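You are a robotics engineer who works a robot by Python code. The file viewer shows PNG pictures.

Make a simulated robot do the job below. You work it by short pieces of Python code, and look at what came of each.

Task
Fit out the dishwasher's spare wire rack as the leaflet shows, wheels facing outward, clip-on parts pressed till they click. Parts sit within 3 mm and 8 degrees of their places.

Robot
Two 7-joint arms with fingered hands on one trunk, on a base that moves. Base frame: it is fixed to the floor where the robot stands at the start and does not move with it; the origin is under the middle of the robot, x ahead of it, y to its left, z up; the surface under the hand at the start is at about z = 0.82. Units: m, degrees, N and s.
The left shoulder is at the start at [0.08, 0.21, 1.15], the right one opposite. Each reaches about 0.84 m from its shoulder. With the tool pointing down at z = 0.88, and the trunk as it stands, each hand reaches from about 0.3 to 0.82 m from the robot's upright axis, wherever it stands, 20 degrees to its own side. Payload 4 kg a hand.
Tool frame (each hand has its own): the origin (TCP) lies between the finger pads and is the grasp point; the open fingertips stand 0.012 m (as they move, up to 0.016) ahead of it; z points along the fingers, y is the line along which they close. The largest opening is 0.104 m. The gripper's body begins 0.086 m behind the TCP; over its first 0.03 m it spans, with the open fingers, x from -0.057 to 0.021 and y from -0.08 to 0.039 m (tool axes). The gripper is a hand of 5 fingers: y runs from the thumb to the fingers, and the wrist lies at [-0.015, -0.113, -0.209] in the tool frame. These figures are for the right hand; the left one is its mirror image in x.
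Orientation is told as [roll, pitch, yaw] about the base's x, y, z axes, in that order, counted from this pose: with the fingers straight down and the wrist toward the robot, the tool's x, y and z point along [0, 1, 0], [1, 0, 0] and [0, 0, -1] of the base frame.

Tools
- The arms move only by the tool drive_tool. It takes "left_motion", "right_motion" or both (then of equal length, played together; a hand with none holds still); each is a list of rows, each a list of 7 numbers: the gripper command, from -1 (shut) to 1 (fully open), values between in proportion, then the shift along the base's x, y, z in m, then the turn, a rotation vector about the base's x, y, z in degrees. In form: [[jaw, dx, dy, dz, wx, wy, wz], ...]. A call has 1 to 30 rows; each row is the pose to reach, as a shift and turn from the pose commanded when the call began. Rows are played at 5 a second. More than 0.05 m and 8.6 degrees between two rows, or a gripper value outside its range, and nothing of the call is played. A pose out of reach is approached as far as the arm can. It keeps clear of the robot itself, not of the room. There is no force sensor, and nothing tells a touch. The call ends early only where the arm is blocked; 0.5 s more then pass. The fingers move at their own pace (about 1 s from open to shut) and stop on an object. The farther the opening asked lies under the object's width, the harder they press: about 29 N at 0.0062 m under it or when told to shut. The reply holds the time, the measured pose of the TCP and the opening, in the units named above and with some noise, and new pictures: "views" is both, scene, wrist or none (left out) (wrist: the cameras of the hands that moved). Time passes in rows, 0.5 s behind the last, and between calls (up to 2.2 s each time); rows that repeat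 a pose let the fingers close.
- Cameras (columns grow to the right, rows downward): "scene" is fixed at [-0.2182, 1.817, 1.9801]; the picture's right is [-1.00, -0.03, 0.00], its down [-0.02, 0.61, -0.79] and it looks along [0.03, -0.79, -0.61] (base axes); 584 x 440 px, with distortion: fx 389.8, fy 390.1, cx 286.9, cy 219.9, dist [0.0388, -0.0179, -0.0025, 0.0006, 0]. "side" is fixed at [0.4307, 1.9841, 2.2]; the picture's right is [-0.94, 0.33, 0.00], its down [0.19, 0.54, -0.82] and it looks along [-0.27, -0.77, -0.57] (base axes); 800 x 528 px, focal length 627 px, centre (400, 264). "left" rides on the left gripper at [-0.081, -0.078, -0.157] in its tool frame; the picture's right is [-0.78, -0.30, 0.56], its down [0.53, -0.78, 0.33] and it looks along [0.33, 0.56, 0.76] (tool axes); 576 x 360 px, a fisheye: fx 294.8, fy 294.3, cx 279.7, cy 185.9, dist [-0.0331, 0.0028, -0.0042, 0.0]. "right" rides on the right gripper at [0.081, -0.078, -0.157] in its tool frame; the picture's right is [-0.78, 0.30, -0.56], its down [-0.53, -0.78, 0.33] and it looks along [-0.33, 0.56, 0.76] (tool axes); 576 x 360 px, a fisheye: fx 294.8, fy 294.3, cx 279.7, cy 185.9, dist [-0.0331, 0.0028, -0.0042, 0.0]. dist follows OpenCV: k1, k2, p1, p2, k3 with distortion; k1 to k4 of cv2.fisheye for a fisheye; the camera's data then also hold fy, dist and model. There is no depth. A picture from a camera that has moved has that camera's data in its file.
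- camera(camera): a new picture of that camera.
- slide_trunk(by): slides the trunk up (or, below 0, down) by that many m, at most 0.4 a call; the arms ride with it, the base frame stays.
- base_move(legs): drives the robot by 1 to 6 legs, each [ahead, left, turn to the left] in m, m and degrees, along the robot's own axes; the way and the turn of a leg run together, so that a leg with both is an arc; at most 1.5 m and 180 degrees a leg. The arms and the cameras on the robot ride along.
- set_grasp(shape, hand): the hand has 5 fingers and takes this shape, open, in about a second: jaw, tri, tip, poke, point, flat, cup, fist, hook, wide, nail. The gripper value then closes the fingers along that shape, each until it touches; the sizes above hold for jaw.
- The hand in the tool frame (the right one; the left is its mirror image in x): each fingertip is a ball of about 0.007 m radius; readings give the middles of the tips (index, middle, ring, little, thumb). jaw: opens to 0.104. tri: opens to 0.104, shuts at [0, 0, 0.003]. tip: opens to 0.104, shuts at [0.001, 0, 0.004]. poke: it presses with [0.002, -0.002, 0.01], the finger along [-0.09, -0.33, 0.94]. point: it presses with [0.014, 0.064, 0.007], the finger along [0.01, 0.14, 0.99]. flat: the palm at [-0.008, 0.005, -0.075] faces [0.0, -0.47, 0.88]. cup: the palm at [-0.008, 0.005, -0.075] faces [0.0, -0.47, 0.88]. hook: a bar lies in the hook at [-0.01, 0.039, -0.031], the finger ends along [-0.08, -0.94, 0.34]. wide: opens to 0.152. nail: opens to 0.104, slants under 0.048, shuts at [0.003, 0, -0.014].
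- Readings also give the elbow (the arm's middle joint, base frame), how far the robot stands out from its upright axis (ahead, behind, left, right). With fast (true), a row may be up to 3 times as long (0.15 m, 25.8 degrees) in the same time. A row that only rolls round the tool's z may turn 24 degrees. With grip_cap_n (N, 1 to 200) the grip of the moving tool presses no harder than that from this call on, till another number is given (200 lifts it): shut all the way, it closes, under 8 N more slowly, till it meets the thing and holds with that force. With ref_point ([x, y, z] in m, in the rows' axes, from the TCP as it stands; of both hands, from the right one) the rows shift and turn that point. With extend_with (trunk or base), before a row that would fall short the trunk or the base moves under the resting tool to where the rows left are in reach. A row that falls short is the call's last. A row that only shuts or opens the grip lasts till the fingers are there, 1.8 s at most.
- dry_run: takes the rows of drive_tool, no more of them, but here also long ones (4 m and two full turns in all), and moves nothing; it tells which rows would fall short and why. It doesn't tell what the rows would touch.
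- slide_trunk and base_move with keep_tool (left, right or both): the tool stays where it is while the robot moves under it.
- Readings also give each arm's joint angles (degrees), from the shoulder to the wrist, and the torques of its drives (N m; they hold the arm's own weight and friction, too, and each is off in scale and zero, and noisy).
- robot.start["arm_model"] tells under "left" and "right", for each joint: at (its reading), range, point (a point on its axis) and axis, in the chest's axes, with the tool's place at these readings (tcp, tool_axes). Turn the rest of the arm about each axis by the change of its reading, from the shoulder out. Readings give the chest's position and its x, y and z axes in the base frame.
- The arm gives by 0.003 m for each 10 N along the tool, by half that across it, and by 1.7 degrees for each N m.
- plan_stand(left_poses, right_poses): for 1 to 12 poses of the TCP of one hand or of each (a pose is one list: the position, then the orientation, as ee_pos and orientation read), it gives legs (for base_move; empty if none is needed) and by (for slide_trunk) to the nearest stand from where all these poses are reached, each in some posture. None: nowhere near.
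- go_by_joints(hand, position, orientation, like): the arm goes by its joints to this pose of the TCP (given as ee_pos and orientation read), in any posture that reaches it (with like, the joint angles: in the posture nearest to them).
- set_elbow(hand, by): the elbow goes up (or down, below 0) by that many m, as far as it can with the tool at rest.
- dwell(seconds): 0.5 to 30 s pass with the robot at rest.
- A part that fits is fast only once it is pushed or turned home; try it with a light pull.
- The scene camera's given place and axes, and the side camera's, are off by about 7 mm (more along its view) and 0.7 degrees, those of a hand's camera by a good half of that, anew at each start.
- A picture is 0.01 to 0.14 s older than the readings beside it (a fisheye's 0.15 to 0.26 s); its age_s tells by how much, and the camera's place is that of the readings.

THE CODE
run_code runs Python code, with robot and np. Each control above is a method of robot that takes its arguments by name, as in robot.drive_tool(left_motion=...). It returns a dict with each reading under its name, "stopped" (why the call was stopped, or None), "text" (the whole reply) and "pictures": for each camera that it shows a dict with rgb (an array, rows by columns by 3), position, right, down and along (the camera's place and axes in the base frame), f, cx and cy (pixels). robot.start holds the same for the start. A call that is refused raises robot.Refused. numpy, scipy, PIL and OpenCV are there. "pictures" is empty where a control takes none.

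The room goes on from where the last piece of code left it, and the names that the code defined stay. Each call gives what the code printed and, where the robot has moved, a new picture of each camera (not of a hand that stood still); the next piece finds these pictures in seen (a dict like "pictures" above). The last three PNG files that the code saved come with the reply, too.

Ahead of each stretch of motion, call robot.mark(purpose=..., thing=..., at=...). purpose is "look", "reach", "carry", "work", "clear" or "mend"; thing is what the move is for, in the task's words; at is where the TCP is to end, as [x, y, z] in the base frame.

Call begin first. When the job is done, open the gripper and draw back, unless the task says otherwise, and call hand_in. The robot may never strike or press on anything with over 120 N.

Request:
begin()

```text
The code runs in /workdir/runs/start0.
time_s: 0.0
left_ee_pos: [0.567, 0.0726, 1.0833]
left_orientation: [0.1, 0.1, 0.0]
left_grip_width: 0.1035
left_shape: jaw
left_fingertips: [[-0.0058, 0.0584, 0.0025], [0.0108, 0.0592, 0.0036], [0.0278, 0.0599, 0.0], [0.0427, 0.0567, -0.019], [0.0004, -0.0591, 0.001]]
left_joint angles: [-24.0, 68.3, 8.4, 85.0, -20.8, -115.1, 3.0]
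left_joint torques: [-0.79, 13.41, -0.51, 2.27, 0.05, 0.66, -0.06]
left_elbow: [0.3272, 0.0972, 1.0186]
right_ee_pos: [0.4915, -0.3005, 1.0965]
right_orientation: [0.1, 0.0, 0.0]
right_grip_width: 0.1036
right_shape: jaw
right_fingertips: [[0.0065, 0.0574, 0.0031], [-0.0109, 0.0588, 0.0043], [-0.0279, 0.0584, -0.0005], [-0.0434, 0.057, -0.0184], [-0.0006, -0.0587, 0.0017]]
right_joint angles: [46.8, 73.5, -32.1, 101.2, 52.5, -115.5, 20.8]
right_joint torques: [-0.36, 12.69, 3.07, 0.94, -0.43, 0.56, -0.14]
right_elbow: [0.2666, -0.4224, 1.0494]
trunk travel left (down, up): [-0.525, 0.315]
robot x, y, heading: [0.0012, -0.003, -0.1]
stands out: [0.643, 0.27, 0.294, 0.498]
chest position: [0.0034, -0.0019, 1.1495]
chest axes: [[1.0, 0.0, -0.0029], [0.0, 1.0, 0.0011], [0.0029, -0.0011, 1.0]]
at 0 s; pictures: scene, right, left, side
```

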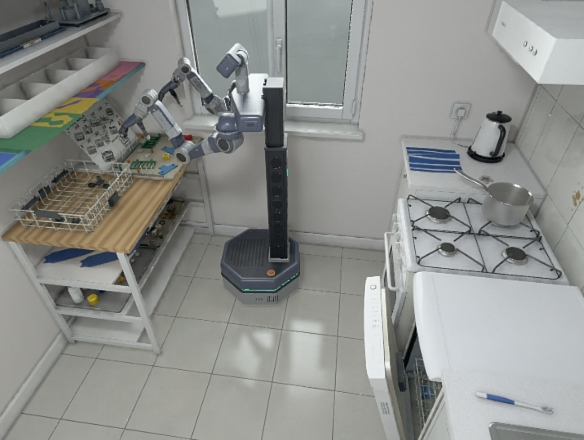

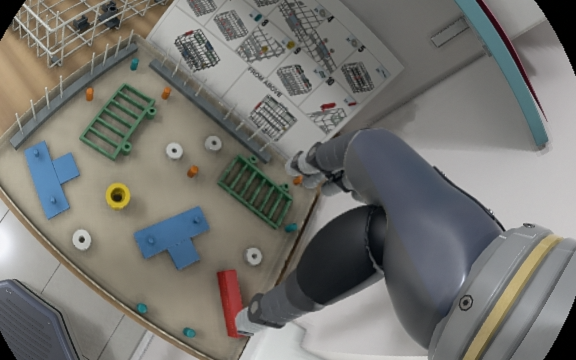

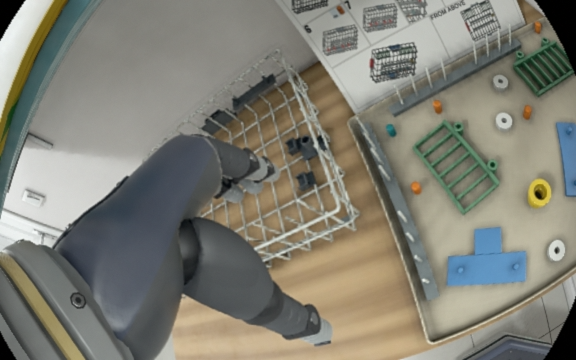

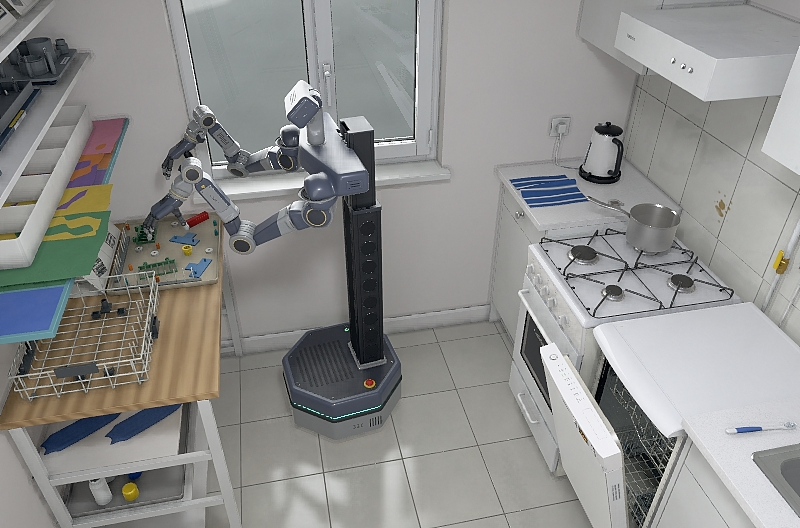

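```python
import cv2, os, json
from PIL import Image
print(os.getcwd())
S=robot.start
print(S.keys())
for k,v in S['pictures'].items():
    print(k,{a:(b if a!='rgb' else b.shape) for a,b in v.items()})
print(S['arm_model'])
def up(im,box=None,s=3,name='a.png'):
    if box is not None:
        im=im[box[1]:box[3],box[0]:box[2]]
    o=cv2.resize(im,None,fx=s,fy=s,interpolation=cv2.INTER_CUBIC)
    Image.fromarray(o).save(name)
up(S['pictures']['right']['rgb'],None,3,'r0.png')
up(S['pictures']['left']['rgb'],None,3,'l0.png')
up(S['pictures']['side']['rgb'],(0,180,260,440),5,'s0.png')
```

```text
/workdir/runs/start0
dict_keys(['stopped', 'text', 'time_s', 'left_ee_pos', 'left_orientation', 'left_grip_width', 'left_shape', 'left_fingertips', 'left_joint angles', 'left_joint torques', 'left_elbow', 'right_ee_pos', 'right_orientation', 'right_grip_width', 'right_shape', 'right_fingertips', 'right_joint angles', 'right_joint torques', 'right_elbow', 'trunk travel left (down, up)', 'robot x, y, heading', 'stands out', 'chest position', 'chest axes', 'pictures', 'arm_model'])
scene {'position': array([-0.2182,  1.817 ,  1.9801]), 'right': array([-0.9995, -0.0328,  0.    ]), 'down': array([-0.0202,  0.6143, -0.7888]), 'along': array([ 0.0259, -0.7884, -0.6146]), 'f': 389.8, 'cx': 286.9, 'cy': 219.9, 'fy': 390.1, 'dist': array([ 0.0388, -0.0179, -0.0025,  0.0006,  0.    ]), 'model': 'radial', 'age_s': 0.029, 'rgb': (440, 584, 3)}
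right {'position': array([ 0.4153, -0.2188,  1.253 ]), 'right': array([ 0.2974, -0.7766,  0.5553]), 'down': array([-0.7766, -0.5351, -0.3324]), 'along': array([ 0.5553, -0.3324, -0.7623]), 'f': 294.8, 'cx': 279.7, 'cy': 185.9, 'fy': 294.3, 'dist': array([-0.0331,  0.0028, -0.0042,  0.    ]), 'model': 'fisheye', 'age_s': 0.207, 'rgb': (360, 576, 3)}
left {'position': array([ 0.49  , -0.0081,  1.2408]), 'right': array([-0.2973, -0.7767, -0.5553]), 'down': array([-0.7767,  0.535 , -0.3325]), 'along': array([ 0.5553,  0.3325, -0.7623]), 'f': 294.8, 'cx': 279.7, 'cy': 185.9, 'fy': 294.3, 'dist': array([-0.0331,  0.0028, -0.0042,  0.    ]), 'model': 'fisheye', 'age_s': 0.242, 'rgb': (360, 576, 3)}
side {'position': array([0.4307, 1.9841, 2.2   ]), 'right': array([-0.9427,  0.3336,  0.    ]), 'down': array([ 0.1916,  0.5414, -0.8186]), 'along': array([-0.2731, -0.7717, -0.5743]), 'f': 627.0, 'cx': 400.0, 'cy': 264.0, 'age_s': 0.035, 'rgb': (528, 800, 3)}
{'left': {'at': [-24.04, 68.33, 8.4, 85.03, -20.79, -115.14, 3.04], 'range': [[-107.0, 107.0], [-66.0, 124.0], [-147.0, 147.0], [2.0, 147.0], [-164.0, 164.0], [-115.0, 115.0], [-172.0, 172.0]], 'point': [[0.0764, 0.2114, 0.0701], [0.0766, 0.2113, 0.0001], [0.1531, 0.1772, -0.0329], [0.3238, 0.0979, -0.1282], [0.3519, 0.1009, -0.0343], [0.4463, 0.0913, 0.1463], [0.4886, 0.0912, 0.0905]], 'axis': [[-0.0029, 0.0011, 1.0], [-0.4073, -0.9133, -0.0002], [-0.8498, 0.3789, 0.3664], [-0.3541, -0.9253, 0.1357], [-0.4625, 0.0472, -0.8854], [-0.0425, -0.9986, -0.031], [-0.6052, 0.0011, 0.796]], 'slides': [False, False, False, False, False, False, False], 'tcp': [0.5606, 0.076, -0.0625], 'tool_axes': [[0.0004, 1.0, -0.0011], [1.0, -0.0004, 0.0043], [0.0043, -0.0011, -1.0]]}, 'right': {'at': [46.78, 73.49, -32.11, 101.22, 52.5, -115.45, 20.83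], 'range': [[-107.0, 107.0], [-66.0, 124.0], [-147.0, 147.0], [2.0, 147.0], [-164.0, 164.0], [-115.0, 115.0], [-172.0, 172.0]], 'point': [[0.0764, -0.2086, 0.0706], [0.0766, -0.2087, 0.0006], [0.1358, -0.2716, -0.0248], [0.2628, -0.4222, -0.1002], [0.2873, -0.3783, -0.0159], [0.3712, -0.3127, 0.158], [0.4136, -0.3127, 0.1023]], 'axis': [[0.0029, -0.0011, -1.0], [-0.7288, -0.6848, -0.0014], [0.6574, -0.699, -0.2815], [-0.5153, -0.6896, 0.5089], [0.4113, 0.3219, 0.8527], [0.2827, -0.9345, 0.2164], [0.6056, -0.001, -0.7957]], 'slides': [False, False, False, False, False, False, False], 'tcp': [0.4857, -0.2979, -0.0507], 'tool_axes': [[0.0003, 1.0, -0.0011], [1.0, -0.0003, 0.0048], [0.0048, -0.0011, -1.0]]}}
at 0 s; pictures: r0.png, l0.png, s0.png
```

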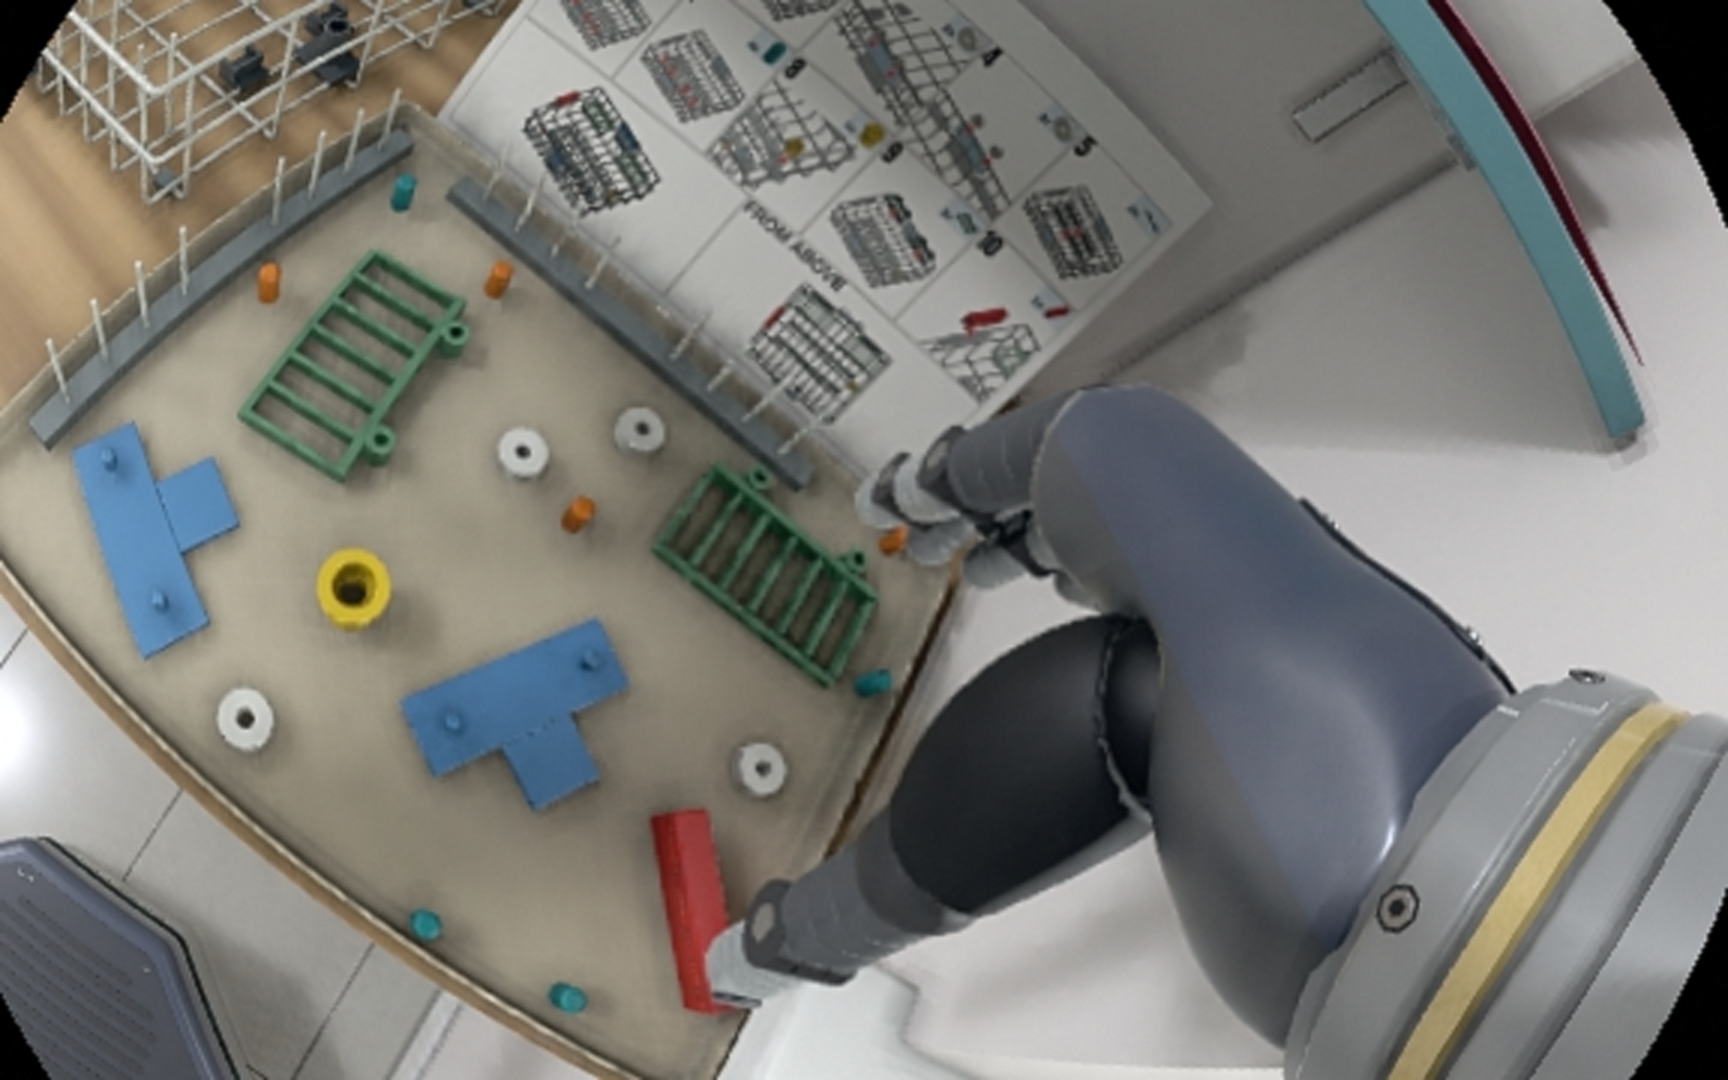

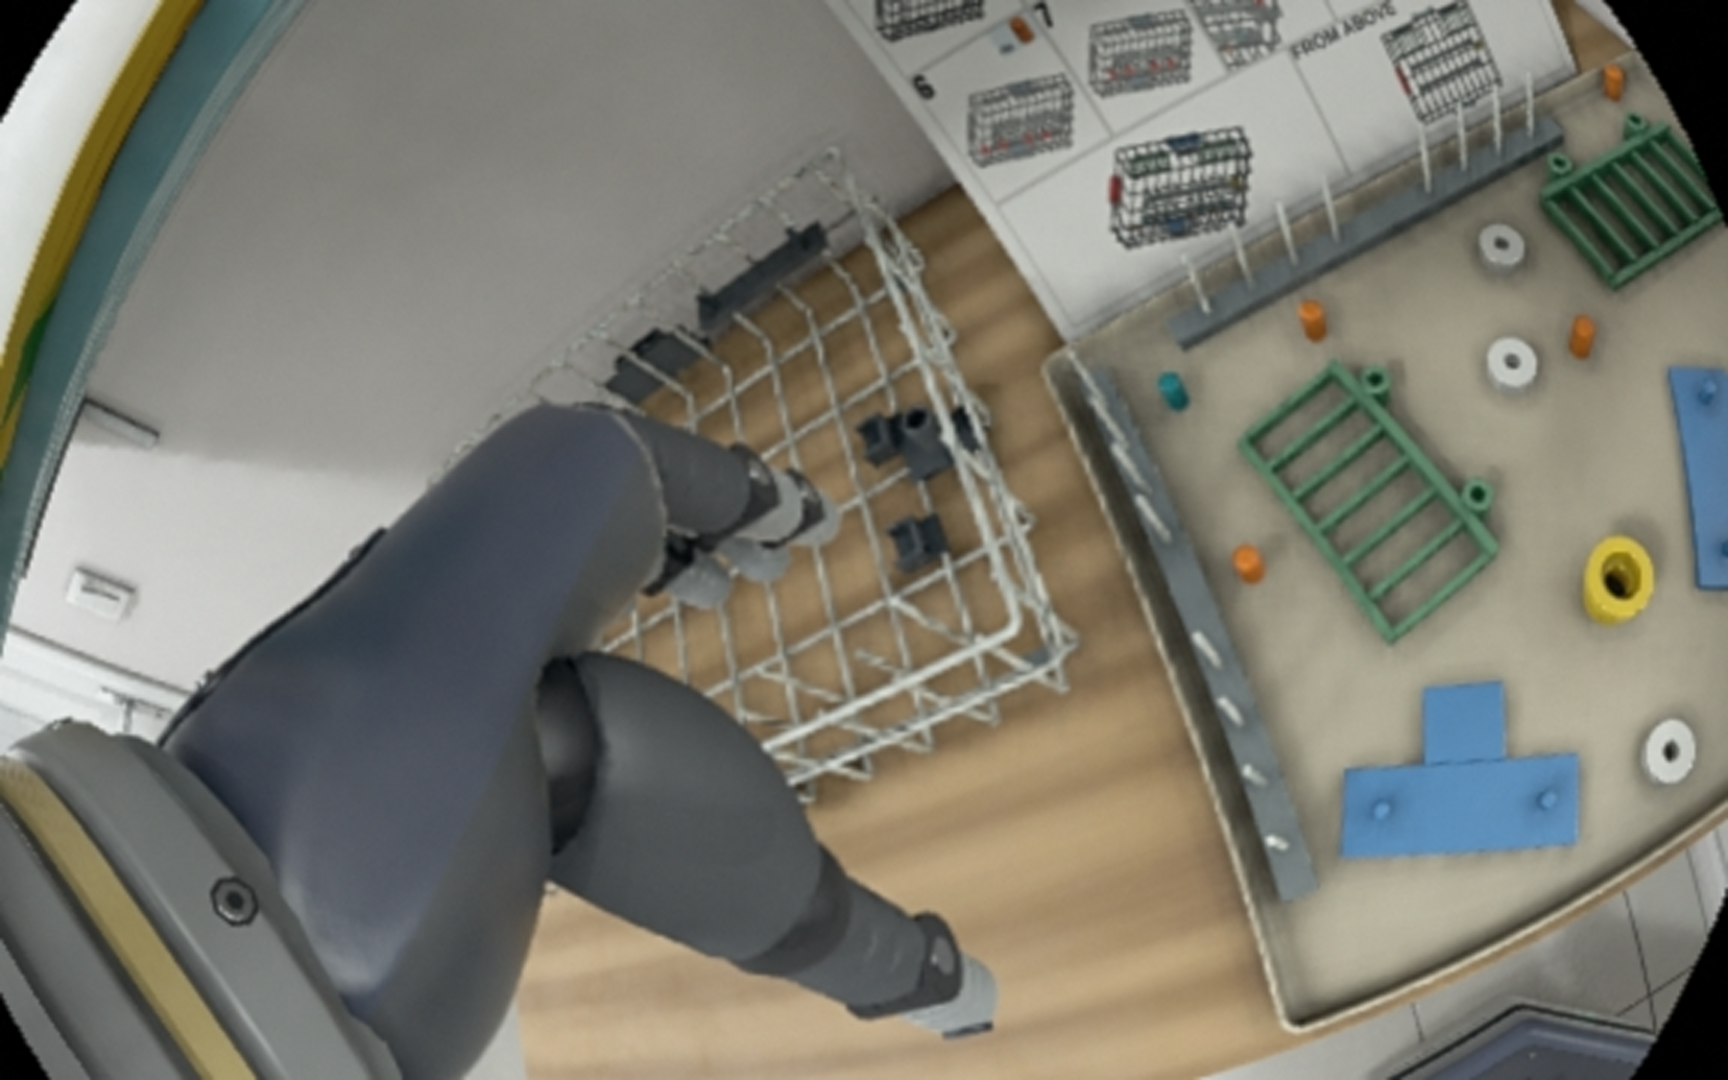

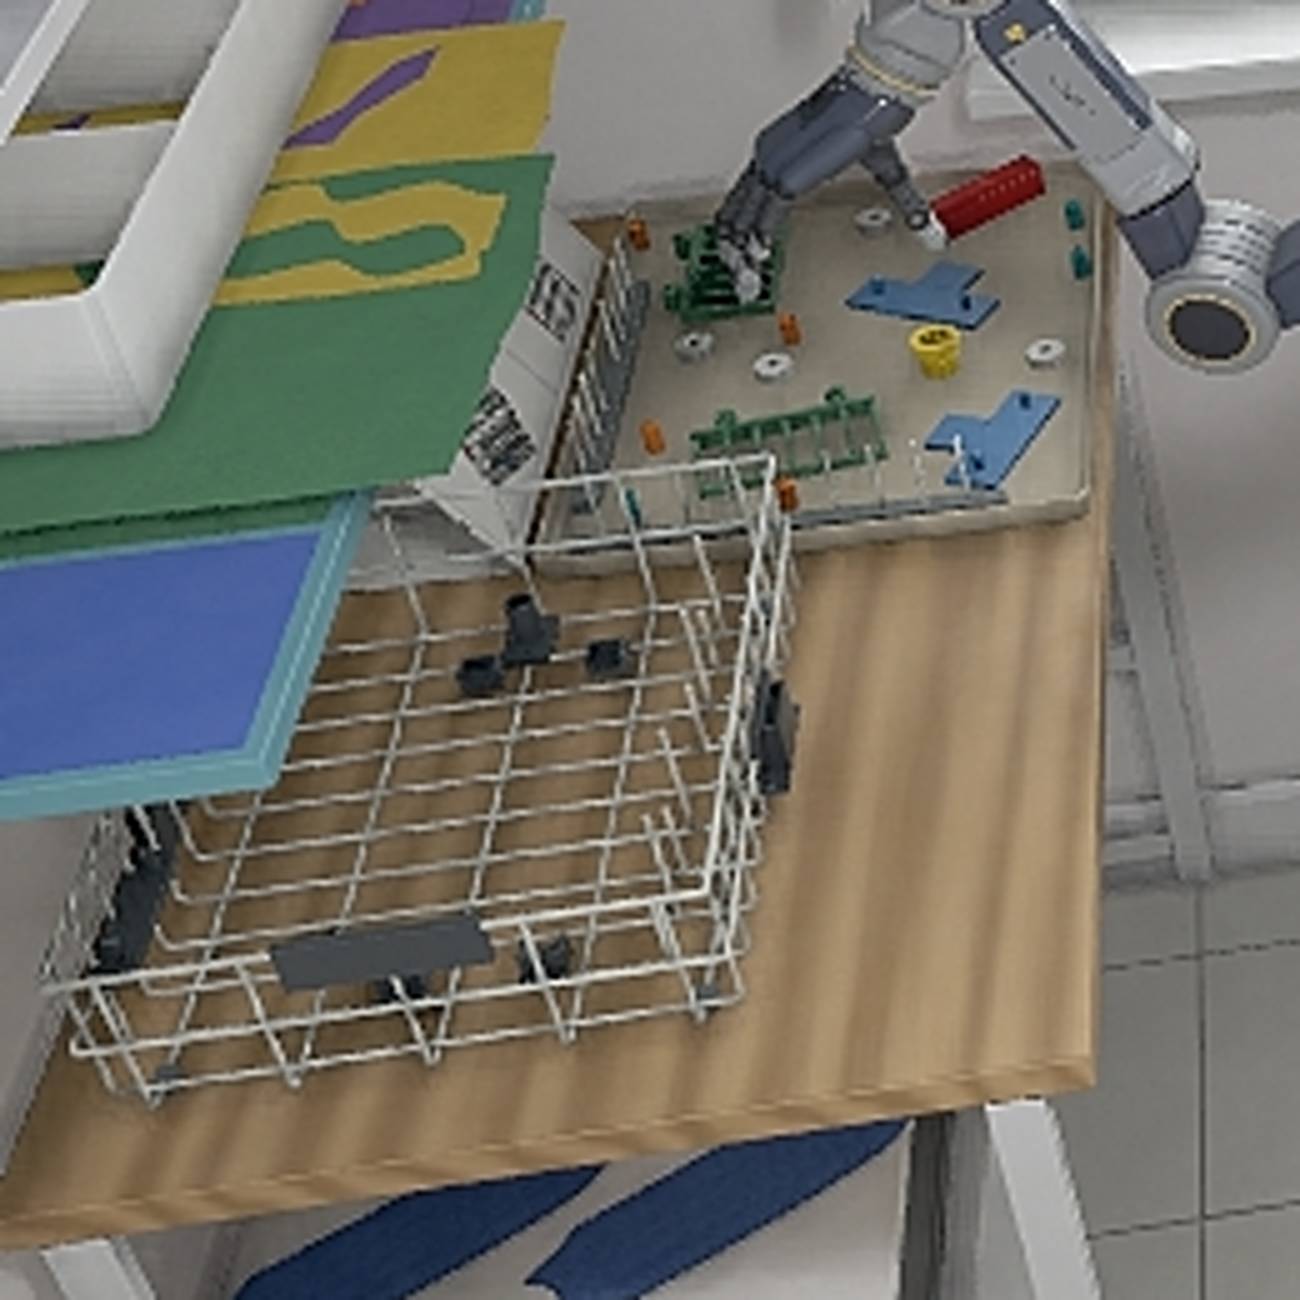

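```python
import time
from scipy.spatial.transform import Rotation as Rot
from scipy.optimize import least_squares
def camR(c): return np.array([c['right'],c['down'],c['along']],float)
def proj(c,P):
    P=np.asarray(P,float); q=(P-c['position'])@camR(c).T
    m=c.get('model')
    x,y,z=q[...,0],q[...,1],q[...,2]
    if m=='fisheye':
        r=np.hypot(x,y)+1e-12; th=np.arctan2(r,z); k=c['dist']
        td=th*(1+k[0]*th**2+k[1]*th**4+k[2]*th**6+k[3]*th**8)
        u=td*x/r; v=td*y/r
    elif m=='radial':
        a=x/z;b=y/z;r2=a*a+b*b;k1,k2,p1,p2,k3=c['dist']
        g=1+k1*r2+k2*r2**2+k3*r2**3
        u=a*g+2*p1*a*b+p2*(r2+2*a*a); v=b*g+p1*(r2+2*b*b)+2*p2*a*b
    else: u=x/z;v=y/z
    return np.stack([u*c['f']+c['cx'],v*c.get('fy',c['f'])+c['cy']],-1)
def ray(c,uv):
    uv=np.asarray(uv,float)
    u=(uv[...,0]-c['cx'])/c['f'];v=(uv[...,1]-c['cy'])/c.get('fy',c['f'])
    m=c.get('model')
    if m=='fisheye':
        td=np.hypot(u,v)+1e-12;th=td.copy();k=c['dist']
        for i in range(20):
            th=td/(1+k[0]*th**2+k[1]*th**4+k[2]*th**6+k[3]*th**8)
        q=np.stack([np.sin(th)*u/td,np.sin(th)*v/td,np.cos(th)],-1)
    elif m=='radial':
        a,b=u.copy(),v.copy();k1,k2,p1,p2,k3=c['dist']
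        for i in range(20):
            r2=a*a+b*b;g=1+k1*r2+k2*r2**2+k3*r2**3
            a,b=(u-2*p1*a*b-p2*(r2+2*a*a))/g,(v-p1*(r2+2*b*b)-2*p2*a*b)/g
        q=np.stack([a,b,np.ones_like(a)],-1)
    else: q=np.stack([u,v,np.ones_like(u)],-1)
    q=q/np.linalg.norm(q,axis=-1,keepdims=True)
    return q@camR(c)
def onz(c,uv,z):
    d=ray(c,uv);t=(z-c['position'][2])/d[...,2]
    return c['position']+d*t[...,None]
def onplane(c,uv,p0,n):
    d=ray(c,uv);n=np.asarray(n,float);t=((np.asarray(p0)-c['position'])@n)/(d@n)
    return c['position']+d*t[...,None]
def tri(obs):
    A=np.zeros((3,3));b=np.zeros(3)
    for c,uv in obs:
        d=ray(c,uv);M=np.eye(3)-np.outer(d,d);A+=M;b+=M@c['position']
    P=np.linalg.solve(A,b)
    return P,[np.round(proj(c,P)-np.array(uv),1).tolist() for c,uv in obs]
def snap(name,n=6):
    ps=[robot.camera(camera=name)['pictures'][name] for i in range(n)]
    c=dict(ps[-1]);c['rgb']=np.mean([p['rgb'].astype(np.float32) for p in ps],0)
    for k in('position','right','down','along'): c[k]=np.mean([p[k] for p in ps],0)
    c['all']=ps
    return c
def save(im,name): Image.fromarray(np.clip(im,0,255).astype(np.uint8)).save(name)
def rect(c,o,ex,ey,w,h,res):
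    # picture of the plane o+ex*i+ey*j
    i,j=np.meshgrid(np.arange(0,w,res),np.arange(0,h,res))
    P=np.asarray(o)+i[...,None]*np.asarray(ex)+j[...,None]*np.asarray(ey)
    uv=proj(c,P).astype(np.float32)
    return cv2.remap(c['rgb'].astype(np.float32),uv[...,0],uv[...,1],cv2.INTER_CUBIC)
t=time.time()
C0={k:snap(k,6) for k in('left','right','side','scene')}
print(time.time()-t)
for k in C0:
    a=C0[k]['all'];print(k,np.std([p['rgb'].astype(float) for p in a],0).mean(),[p['position'].round(4).tolist() for p in a][:3])
r=robot.camera(camera='side');print(r['text'])
```

```text
13.005871295928955
left 6.693677977237336 [[0.49, -0.0081, 1.2408], [0.49, -0.0081, 1.2408], [0.49, -0.0081, 1.2408]]
right 3.9597038222537306 [[0.4153, -0.2188, 1.253], [0.4153, -0.2188, 1.253], [0.4153, -0.2188, 1.253]]
side 0.6620521751812005 [[0.4307, 1.9841, 2.2], [0.4307, 1.9841, 2.2], [0.4307, 1.9841, 2.2]]
scene 0.6633840378601266 [[-0.2182, 1.817, 1.9801], [-0.2182, 1.817, 1.9801], [-0.2182, 1.817, 1.9801]]
taken
at 0 s; pictures: none, as the robot has not moved
```

```python
for k in('left','right'):
    print([p['rgb'].mean().round(1) for p in C0[k]['all']], S['pictures'][k]['rgb'].mean())
    a=[cv2.cvtColor(p['rgb'],cv2.COLOR_RGB2GRAY).astype(np.float32) for p in C0[k]['all']]
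    print([np.round(cv2.phaseCorrelate(a[0],b)[0],2).tolist() for b in a])
L=C0['left'];R=C0['right']
# correspondences (3x px)
def p3(x,y): return [(x+.5)/3-.5,(y+.5)/3-.5]
for n,l,r in [('wheel1',(1512,361),(522,452)),('wheel2',(1501,244),(641,428)),('wheel3',(1670,751),(245,718)),('yellow',(1619,572),(353,588)),('shelf ring',(1478,492),(380,440)),('ring2',(1375,378),(453,333)),('leaflet BL',(1066,340),(440,120)),('blue corner',(1578,843),(147,658)),('redhandle on leaflet',(1115,190),(568,98)),('FROM',(1295,52),(748,208)),('red2',(1402,80),(775,316))]:
    print(n,tri([(L,p3(*l)),(R,p3(*r))]))
up(np.clip(R['rgb'],0,255).astype(np.uint8),(130,0,420,170),6,'a.png')
```

```text
[np.float64(110.1), np.float64(125.8), np.float64(130.5), np.float64(122.5), np.float64(128.1), np.float64(119.8)] 119.25302211934157
[[0.0, 0.0], [0.01, 0.0], [-0.0, 0.01], [0.01, 0.0], [0.01, 0.01], [0.01, 0.0]]
[np.float64(132.5), np.float64(121.7), np.float64(121.5), np.float64(121.5), np.float64(123.8), np.float64(125.1)] 121.58025816615226
[[0.0, 0.0], [0.0, -0.0], [0.0, -0.0], [-0.0, 0.0], [-0.0, 0.0], [-0.0, 0.0]]
wheel1 (array([ 0.64840888, -0.20463709,  0.84814535]), [[-0.4, -1.4], [-1.1, 0.9]])
wheel2 (array([ 0.70367606, -0.25237428,  0.84882479]), [[-0.4, -1.3], [-1.0, 0.8]])
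wheel3 (array([ 0.45512413, -0.1580323 ,  0.8492456 ]), [[-0.3, -2.3], [-1.7, 1.3]])
yellow (array([ 0.53188023, -0.1730447 ,  0.86527412]), [[-0.2, -1.2], [-0.8, 0.7]])
shelf ring (array([ 0.6045672 , -0.14082049,  0.85518751]), [[-0.4, -1.5], [-1.1, 0.9]])
ring2 (array([ 0.681688  , -0.13541627,  0.85444589]), [[-0.3, -1.1], [-0.8, 0.6]])
leaflet BL (array([ 0.83158862, -0.01633774,  0.82934568]), [[-0.5, -1.5], [-1.1, 0.9]])
blue corner (array([ 0.44995831, -0.10084626,  0.84330774]), [[-0.2, -3.3], [-2.3, 1.7]])
redhandle on leaflet (array([ 0.84958902, -0.09022641,  0.89102513]), [[-0.6, -1.5], [-1.2, 0.9]])
FROM (array([ 0.84125037, -0.22815948,  0.90993369]), [[-0.2, -0.6], [-0.5, 0.3]])
red2 (array([ 0.81172398, -0.28261205,  0.87626566]), [[-0.4, -1.1], [-0.9, 0.7]])
at 0 s; pictures: a.png
```

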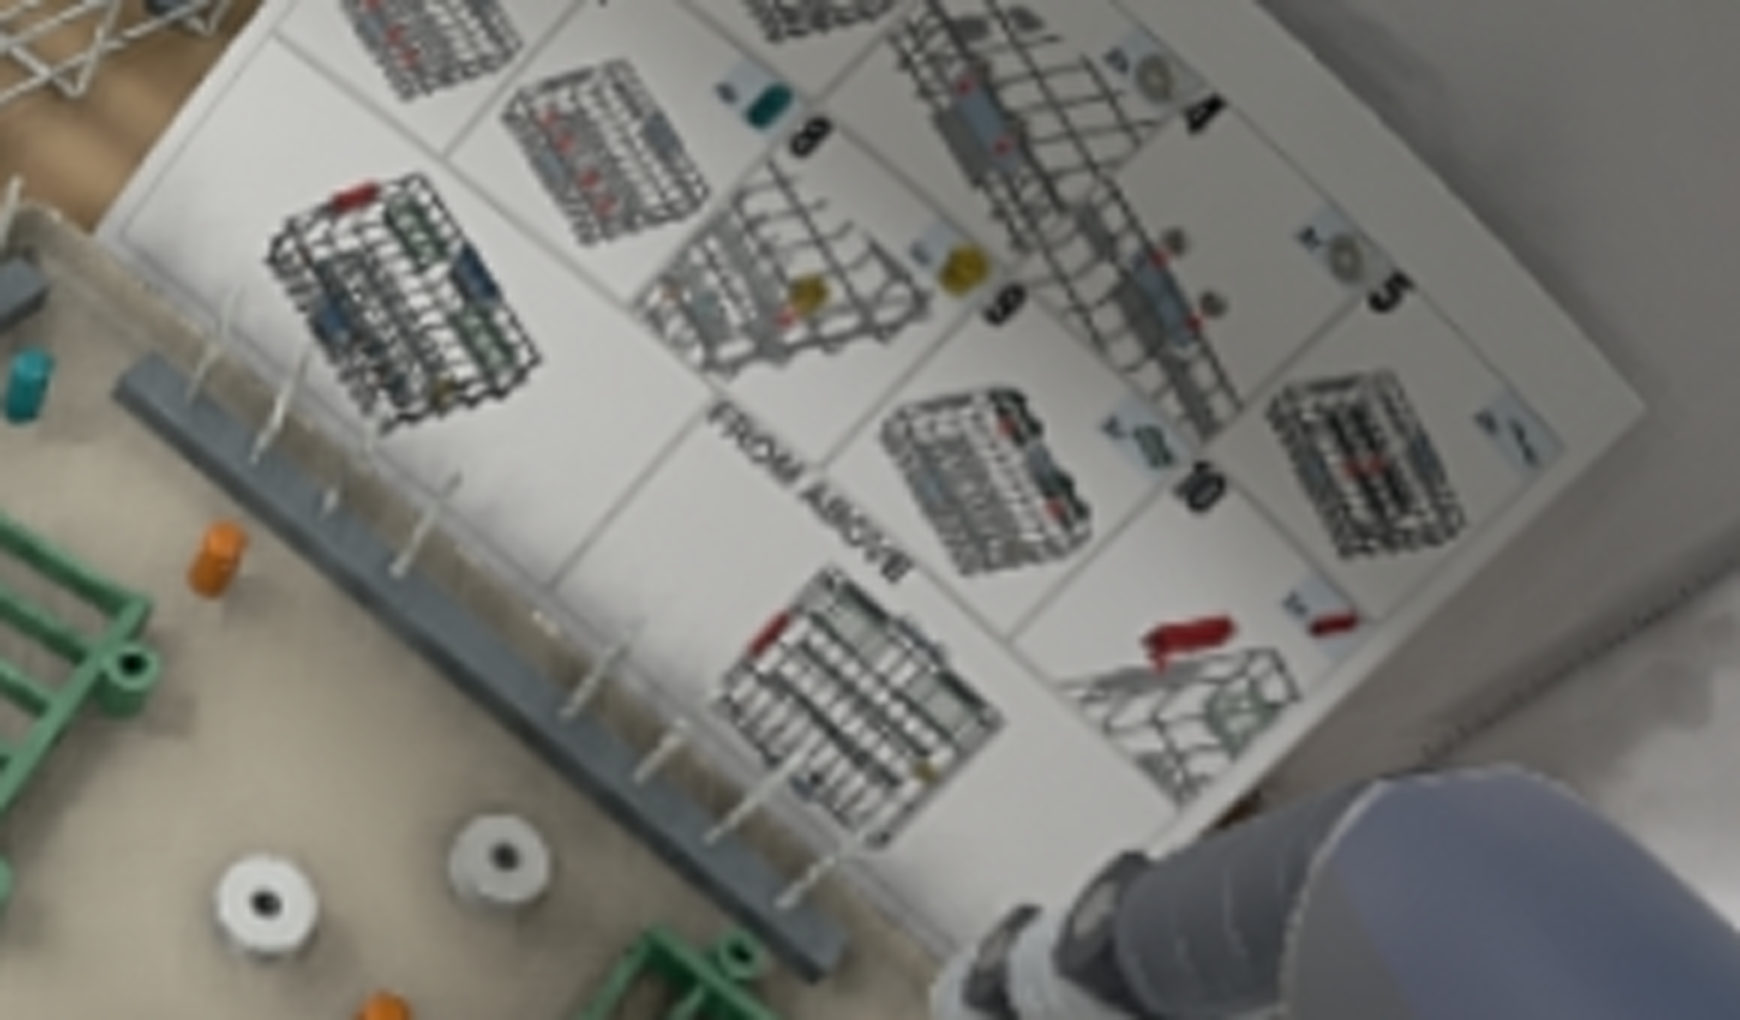

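```python
def crop(c,box,s,name,grid=True,gamma=1.0,marks=None):
    im=np.asarray(c['rgb'],np.float32)[box[1]:box[3],box[0]:box[2]]
    o=cv2.resize(im,None,fx=s,fy=s,interpolation=cv2.INTER_CUBIC)
    o=255*(np.clip(o,0,255)/255)**gamma
    o=np.ascontiguousarray(o.astype(np.uint8))
    if grid:
        st=10 if s>=6 else 20
        for x in range((box[0]//st+1)*st,box[2],st):
            X=int((x-box[0]+.5)*s-.5);cv2.line(o,(X,0),(X,8),(255,255,0),1);cv2.putText(o,str(x),(X-12,20),0,.4,(255,255,0),1)
        for y in range((box[1]//st+1)*st,box[3],st):
            Y=int((y-box[1]+.5)*s-.5);cv2.line(o,(0,Y),(8,Y),(255,255,0),1);cv2.putText(o,str(y),(10,Y+4),0,.4,(255,255,0),1)
    if marks is not None:
        for P in marks:
            uv=proj(c,P);q=(uv-np.array(box[:2])+.5)*s-.5
            if q.ndim==1:
                cv2.drawMarker(o,tuple(int(round(a)) for a in q),(255,0,255),cv2.MARKER_CROSS,9,1)
            else:
                cv2.polylines(o,[np.round(q*16).astype(np.int32)],False,(255,0,255),1,cv2.LINE_AA,4)
    Image.fromarray(o).save(name)
    return o
crop(C0['scene'],(0,0,260,280),5,'a.png')
crop(C0['side'],(0,0,300,440),3,'b.png')
```

```text
at 0 s; pictures: a.png, b.png
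```

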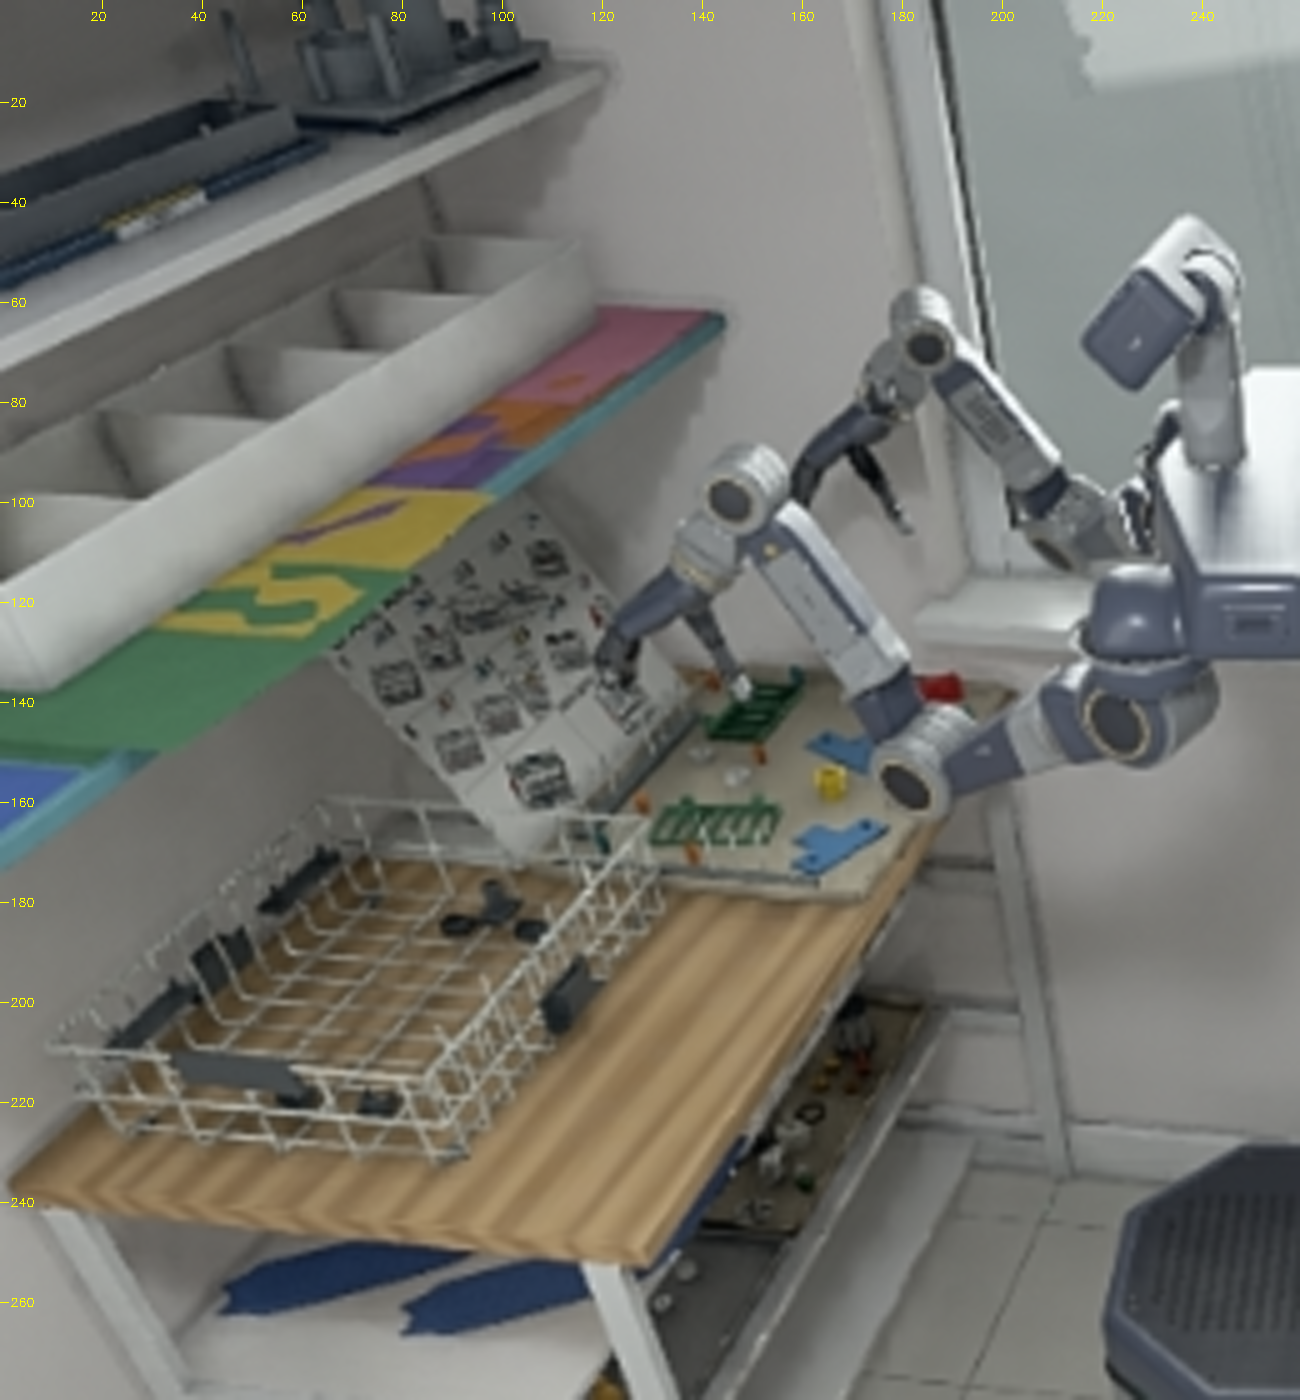

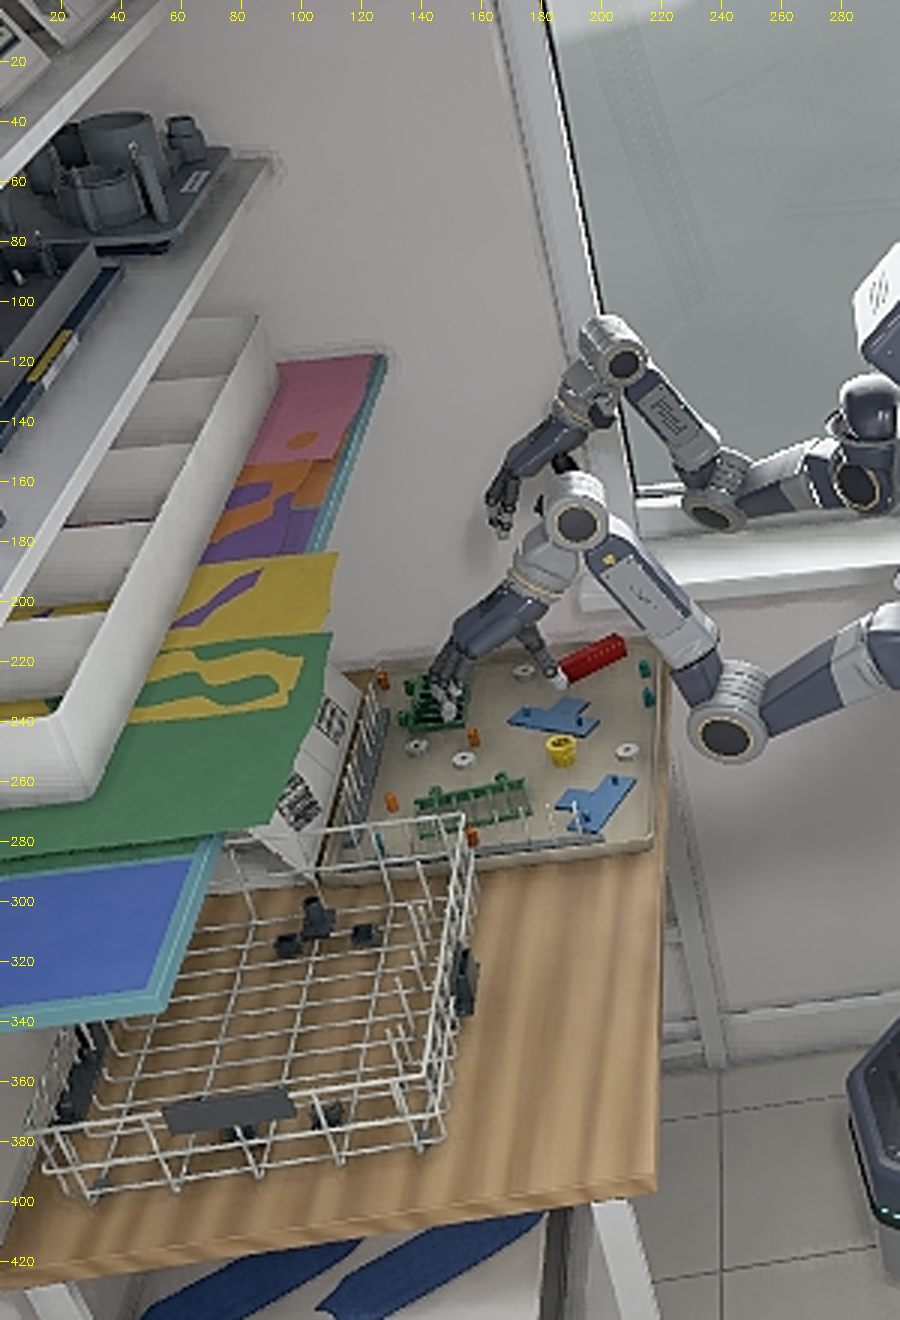

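```python
SC=C0['scene'];SD=C0['side']
def ps(x,y,s,x0=0,y0=0): return [(x+.5)/s-.5+x0,(y+.5)/s-.5+y0]
def pt(n,obs):
    P,e=tri(obs);print(n,P.round(4),e);return P
pt('shelf corner',[(SC,ps(724,316,5)),(SD,ps(385,355,3)),(R,p3(1642,425))])
pt('shelf corner',[(SC,ps(724,316,5)),(SD,ps(385,355,3))])
pt('yellow corner',[(SC,ps(497,493,5)),(SD,ps(338,552,3))])
pt('table FL',[(SC,ps(648,1250,5)),(SD,ps(656,1175,3))])
pt('table FR',[(SC,ps(1015,690,5)),(SD,ps(672,640,3))])
pt('rack top FR',[(SC,ps(651,820,5)),(SD,ps(463,815,3)),(L,p3(1018,625)),(R,p3(157,90))])
pt('rack top FL',[(SC,ps(427,1080,5)),(SD,ps(424,1076,3))])
pt('rack top BL',[(SC,ps(50,1046,5)),(SD,ps(26,1135,3))])
pt('rack top BR',[(SC,ps(324,799,5)),(L,p3(834,150))])
pt('nozzle post',[(SC,ps(494,884,5)),(SD,ps(310,900,3)),(L,p3(918,420)),(R,p3(336,24))])
pt('yellow',[(SC,ps(830,775,5)),(SD,ps(562,743,3)),(L,p3(1619,572)),(R,p3(353,588))])
print('table', onz(SC,ps(648,1250,5),.82),onz(SD,ps(656,1175,3),.82),onz(SC,ps(12,1185,5),.82))
for z in (1.2,1.25,1.3): print(z,onz(SD,ps(163,997,3),z),onz(SD,ps(385,355,3),z),onz(SC,ps(724,316,5),z),onz(SC,ps(0,850,5),z))
```

```text
shelf corner [ 0.6635 -0.4976  1.2846] [[3.1, 2.4], [-4.2, 1.0], [9.7, -4.0]]
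shelf corner [ 0.6378 -0.3902  1.3277] [[-0.1, 0.3], [0.1, -0.4]]
yellow corner [0.6837 0.1136 1.3191] [[-0.1, 0.5], [0.0, -0.7]]
table FL [0.5017 0.5904 0.8416] [[-0.2, 0.4], [0.1, -0.6]]
table FR [ 0.3685 -0.3487  0.9049] [[-0.3, 1.0], [0.2, -1.6]]
rack top FR [0.6425 0.0611 0.9492] [[2.8, 1.7], [0.1, -0.5], [-3.9, -8.4], [0.7, -4.0]]
rack top FL [0.6883 0.5116 0.961 ] [[-0.1, 0.2], [0.1, -0.4]]
rack top BL [1.0304 0.4759 0.9626] [[-0.1, -0.1], [0.1, 0.1]]
rack top BR [1.0044 0.0267 0.9401] [[2.4, 2.6], [-4.6, -6.9]]
nozzle post [0.8191 0.0784 0.8787] [[3.0, 1.5], [1.2, 1.0], [-4.5, -6.7], [2.1, -2.8]]
yellow [ 0.5338 -0.1692  0.882 ] [[2.4, 1.2], [-0.9, -0.9], [-0.0, -5.2], [-1.7, -6.0]]
table [0.51560254 0.56450877 0.82      ] [0.5032798  0.57081131 0.82      ] [1.11470035 0.49755463 0.82      ]
1.2 [0.83471428 0.63120744 1.2       ] [ 0.66849765 -0.73293929  1.2       ] [ 0.80647373 -0.82808141  1.2       ] [0.92305074 0.54318175 1.2       ]
1.25 [0.81451356 0.69885207 1.25      ] [ 0.65660777 -0.59708732  1.25      ] [ 0.74079794 -0.65854664  1.25      ] [0.84990302 0.6248263  1.25      ]
1.3 [0.79431285 0.76649669 1.3       ] [ 0.64471789 -0.46123536  1.3       ] [ 0.67512214 -0.48901188  1.3       ] [0.7767553  0.70647085 1.3       ]
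at 0 s; pictures: none, as the robot has not moved
```

```python
pts=np.array([[ 0.83158862, -0.01633774,  0.82934568],[ 0.84958902, -0.09022641,  0.89102513],[ 0.84125037, -0.22815948,  0.90993369],[ 0.81172398, -0.28261205,  0.87626566]])
pts=np.vstack([pts,[tri([(L,p3(1140,55)),(R,p3(692,75))])[0],tri([(L,p3(1020,120)),(R,p3(605,8))])[0]][:1]])
m=pts.mean(0);n=np.linalg.svd(pts-m)[2][2];n*=np.sign(n[2]);print(pts,n,(pts-m)@n)
print('TR',onplane(R,p3(1213,203),m,n),'BR',onplane(L,p3(1575,75),m,n),'BL',onplane(L,p3(1066,340),m,n))
R0=np.array([[0,1,0],[1,0,0],[0,0,-1]],float).T
def rpy2R(o): return Rot.from_euler('xyz',o,degrees=True).as_matrix()@R0
def R2rpy(M): return Rot.from_matrix(M@R0.T).as_euler('xyz',degrees=True)
AM=S['arm_model']
def fk(hand,q,chest_p,chest_ax):
    a=AM[hand];Rm=np.eye(3);t=np.zeros(3);P=[];AX=[]
    for i in range(7):
        p=np.array(a['point'][i]);ax=np.array(a['axis'][i]);ax=ax/np.linalg.norm(ax)
        P.append(Rm@p+t);AX.append(Rm@ax)
        Ri=Rot.from_rotvec(ax*np.radians(q[i]-a['at'][i])).as_matrix()
        t=Rm@(p-Ri@p)+t;Rm=Rm@Ri
    tcp=Rm@np.array(a['tcp'])+t;Rt=Rm@np.array(a['tool_axes']).T
    C=np.array(chest_ax).T;cp=np.array(chest_p)
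    return C@tcp+cp,C@Rt,np.array(P)@C.T+cp,np.array(AX)@C.T
for h in('left','right'):
    p,Rt,P,AX=fk(h,S[h+'_joint angles'],S['chest position'],S['chest axes'])
    print(p,R2rpy(Rt));print(P.round(3))
    c=S['pictures'][h];Rm=rpy2R(S[h+'_orientation'])
    print('cam in tool',Rm.T@(c['position']-S[h+'_ee_pos']),(camR(c)@Rm).round(4))
ey=np.array([0,0,-1.])+n*n[2];ey/=np.linalg.norm(ey);ex=np.cross(n,ey);ex*=-np.sign(ex[1]);print(ex,ey)
o=onplane(L,p3(1066,340),m,n)-ey*0.38-ex*0.02
save(np.hstack([rect(R,o,ex,ey,.5,.4,.0006),rect(L,o,ex,ey,.5,.4,.0006)]),'a.png')
```

```text
[[ 0.83158862 -0.01633774  0.82934568]
 [ 0.84958902 -0.09022641  0.89102513]
 [ 0.84125037 -0.22815948  0.90993369]
 [ 0.81172398 -0.28261205  0.87626566]
 [ 0.87397672 -0.14770185  0.94204668]] [-0.85809026  0.14476522  0.49267041] [-0.00134851  0.00289665 -0.00060026  0.00026597 -0.00121384]
TR [ 0.91123849 -0.43473021  1.09374956] BR [ 0.76858836 -0.41518254  0.83955018] BL [ 0.82927669 -0.01546587  0.82779992]
[0.56405339 0.07454191 1.0851518 ] [ 0.04986769 -0.06543261 -0.01146123]
[[0.08  0.209 1.22 ]
 [0.08  0.209 1.15 ]
 [0.156 0.175 1.116]
 [0.327 0.096 1.02 ]
 [0.355 0.099 1.114]
 [0.45  0.089 1.294]
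 [0.493 0.089 1.238]]
cam in tool [-0.08042522 -0.07727477 -0.15750598] [[-0.7777 -0.2963  0.5545]
 [ 0.5344 -0.7761  0.3348]
 [ 0.3312  0.5566  0.7619]]
[ 0.48878991 -0.30004776  1.09703092] [-0.02271691 -0.06214291 -0.03703819]
[[ 0.08  -0.211  1.22 ]
 [ 0.08  -0.211  1.15 ]
 [ 0.139 -0.273  1.124]
 [ 0.266 -0.424  1.048]
 [ 0.291 -0.38   1.132]
 [ 0.375 -0.315  1.306]
 [ 0.417 -0.315  1.25 ]]
cam in tool [ 0.08197302 -0.0762     -0.15635717] [[-0.7756  0.2974 -0.5567]
 [-0.5357 -0.7766  0.3315]
 [-0.3337  0.5553  0.7617]]
[-1.66355503e-01 -9.86065843e-01  1.38777878e-17] [-0.48580546  0.08195843 -0.87021599]
at 0 s; pictures: a.png
```

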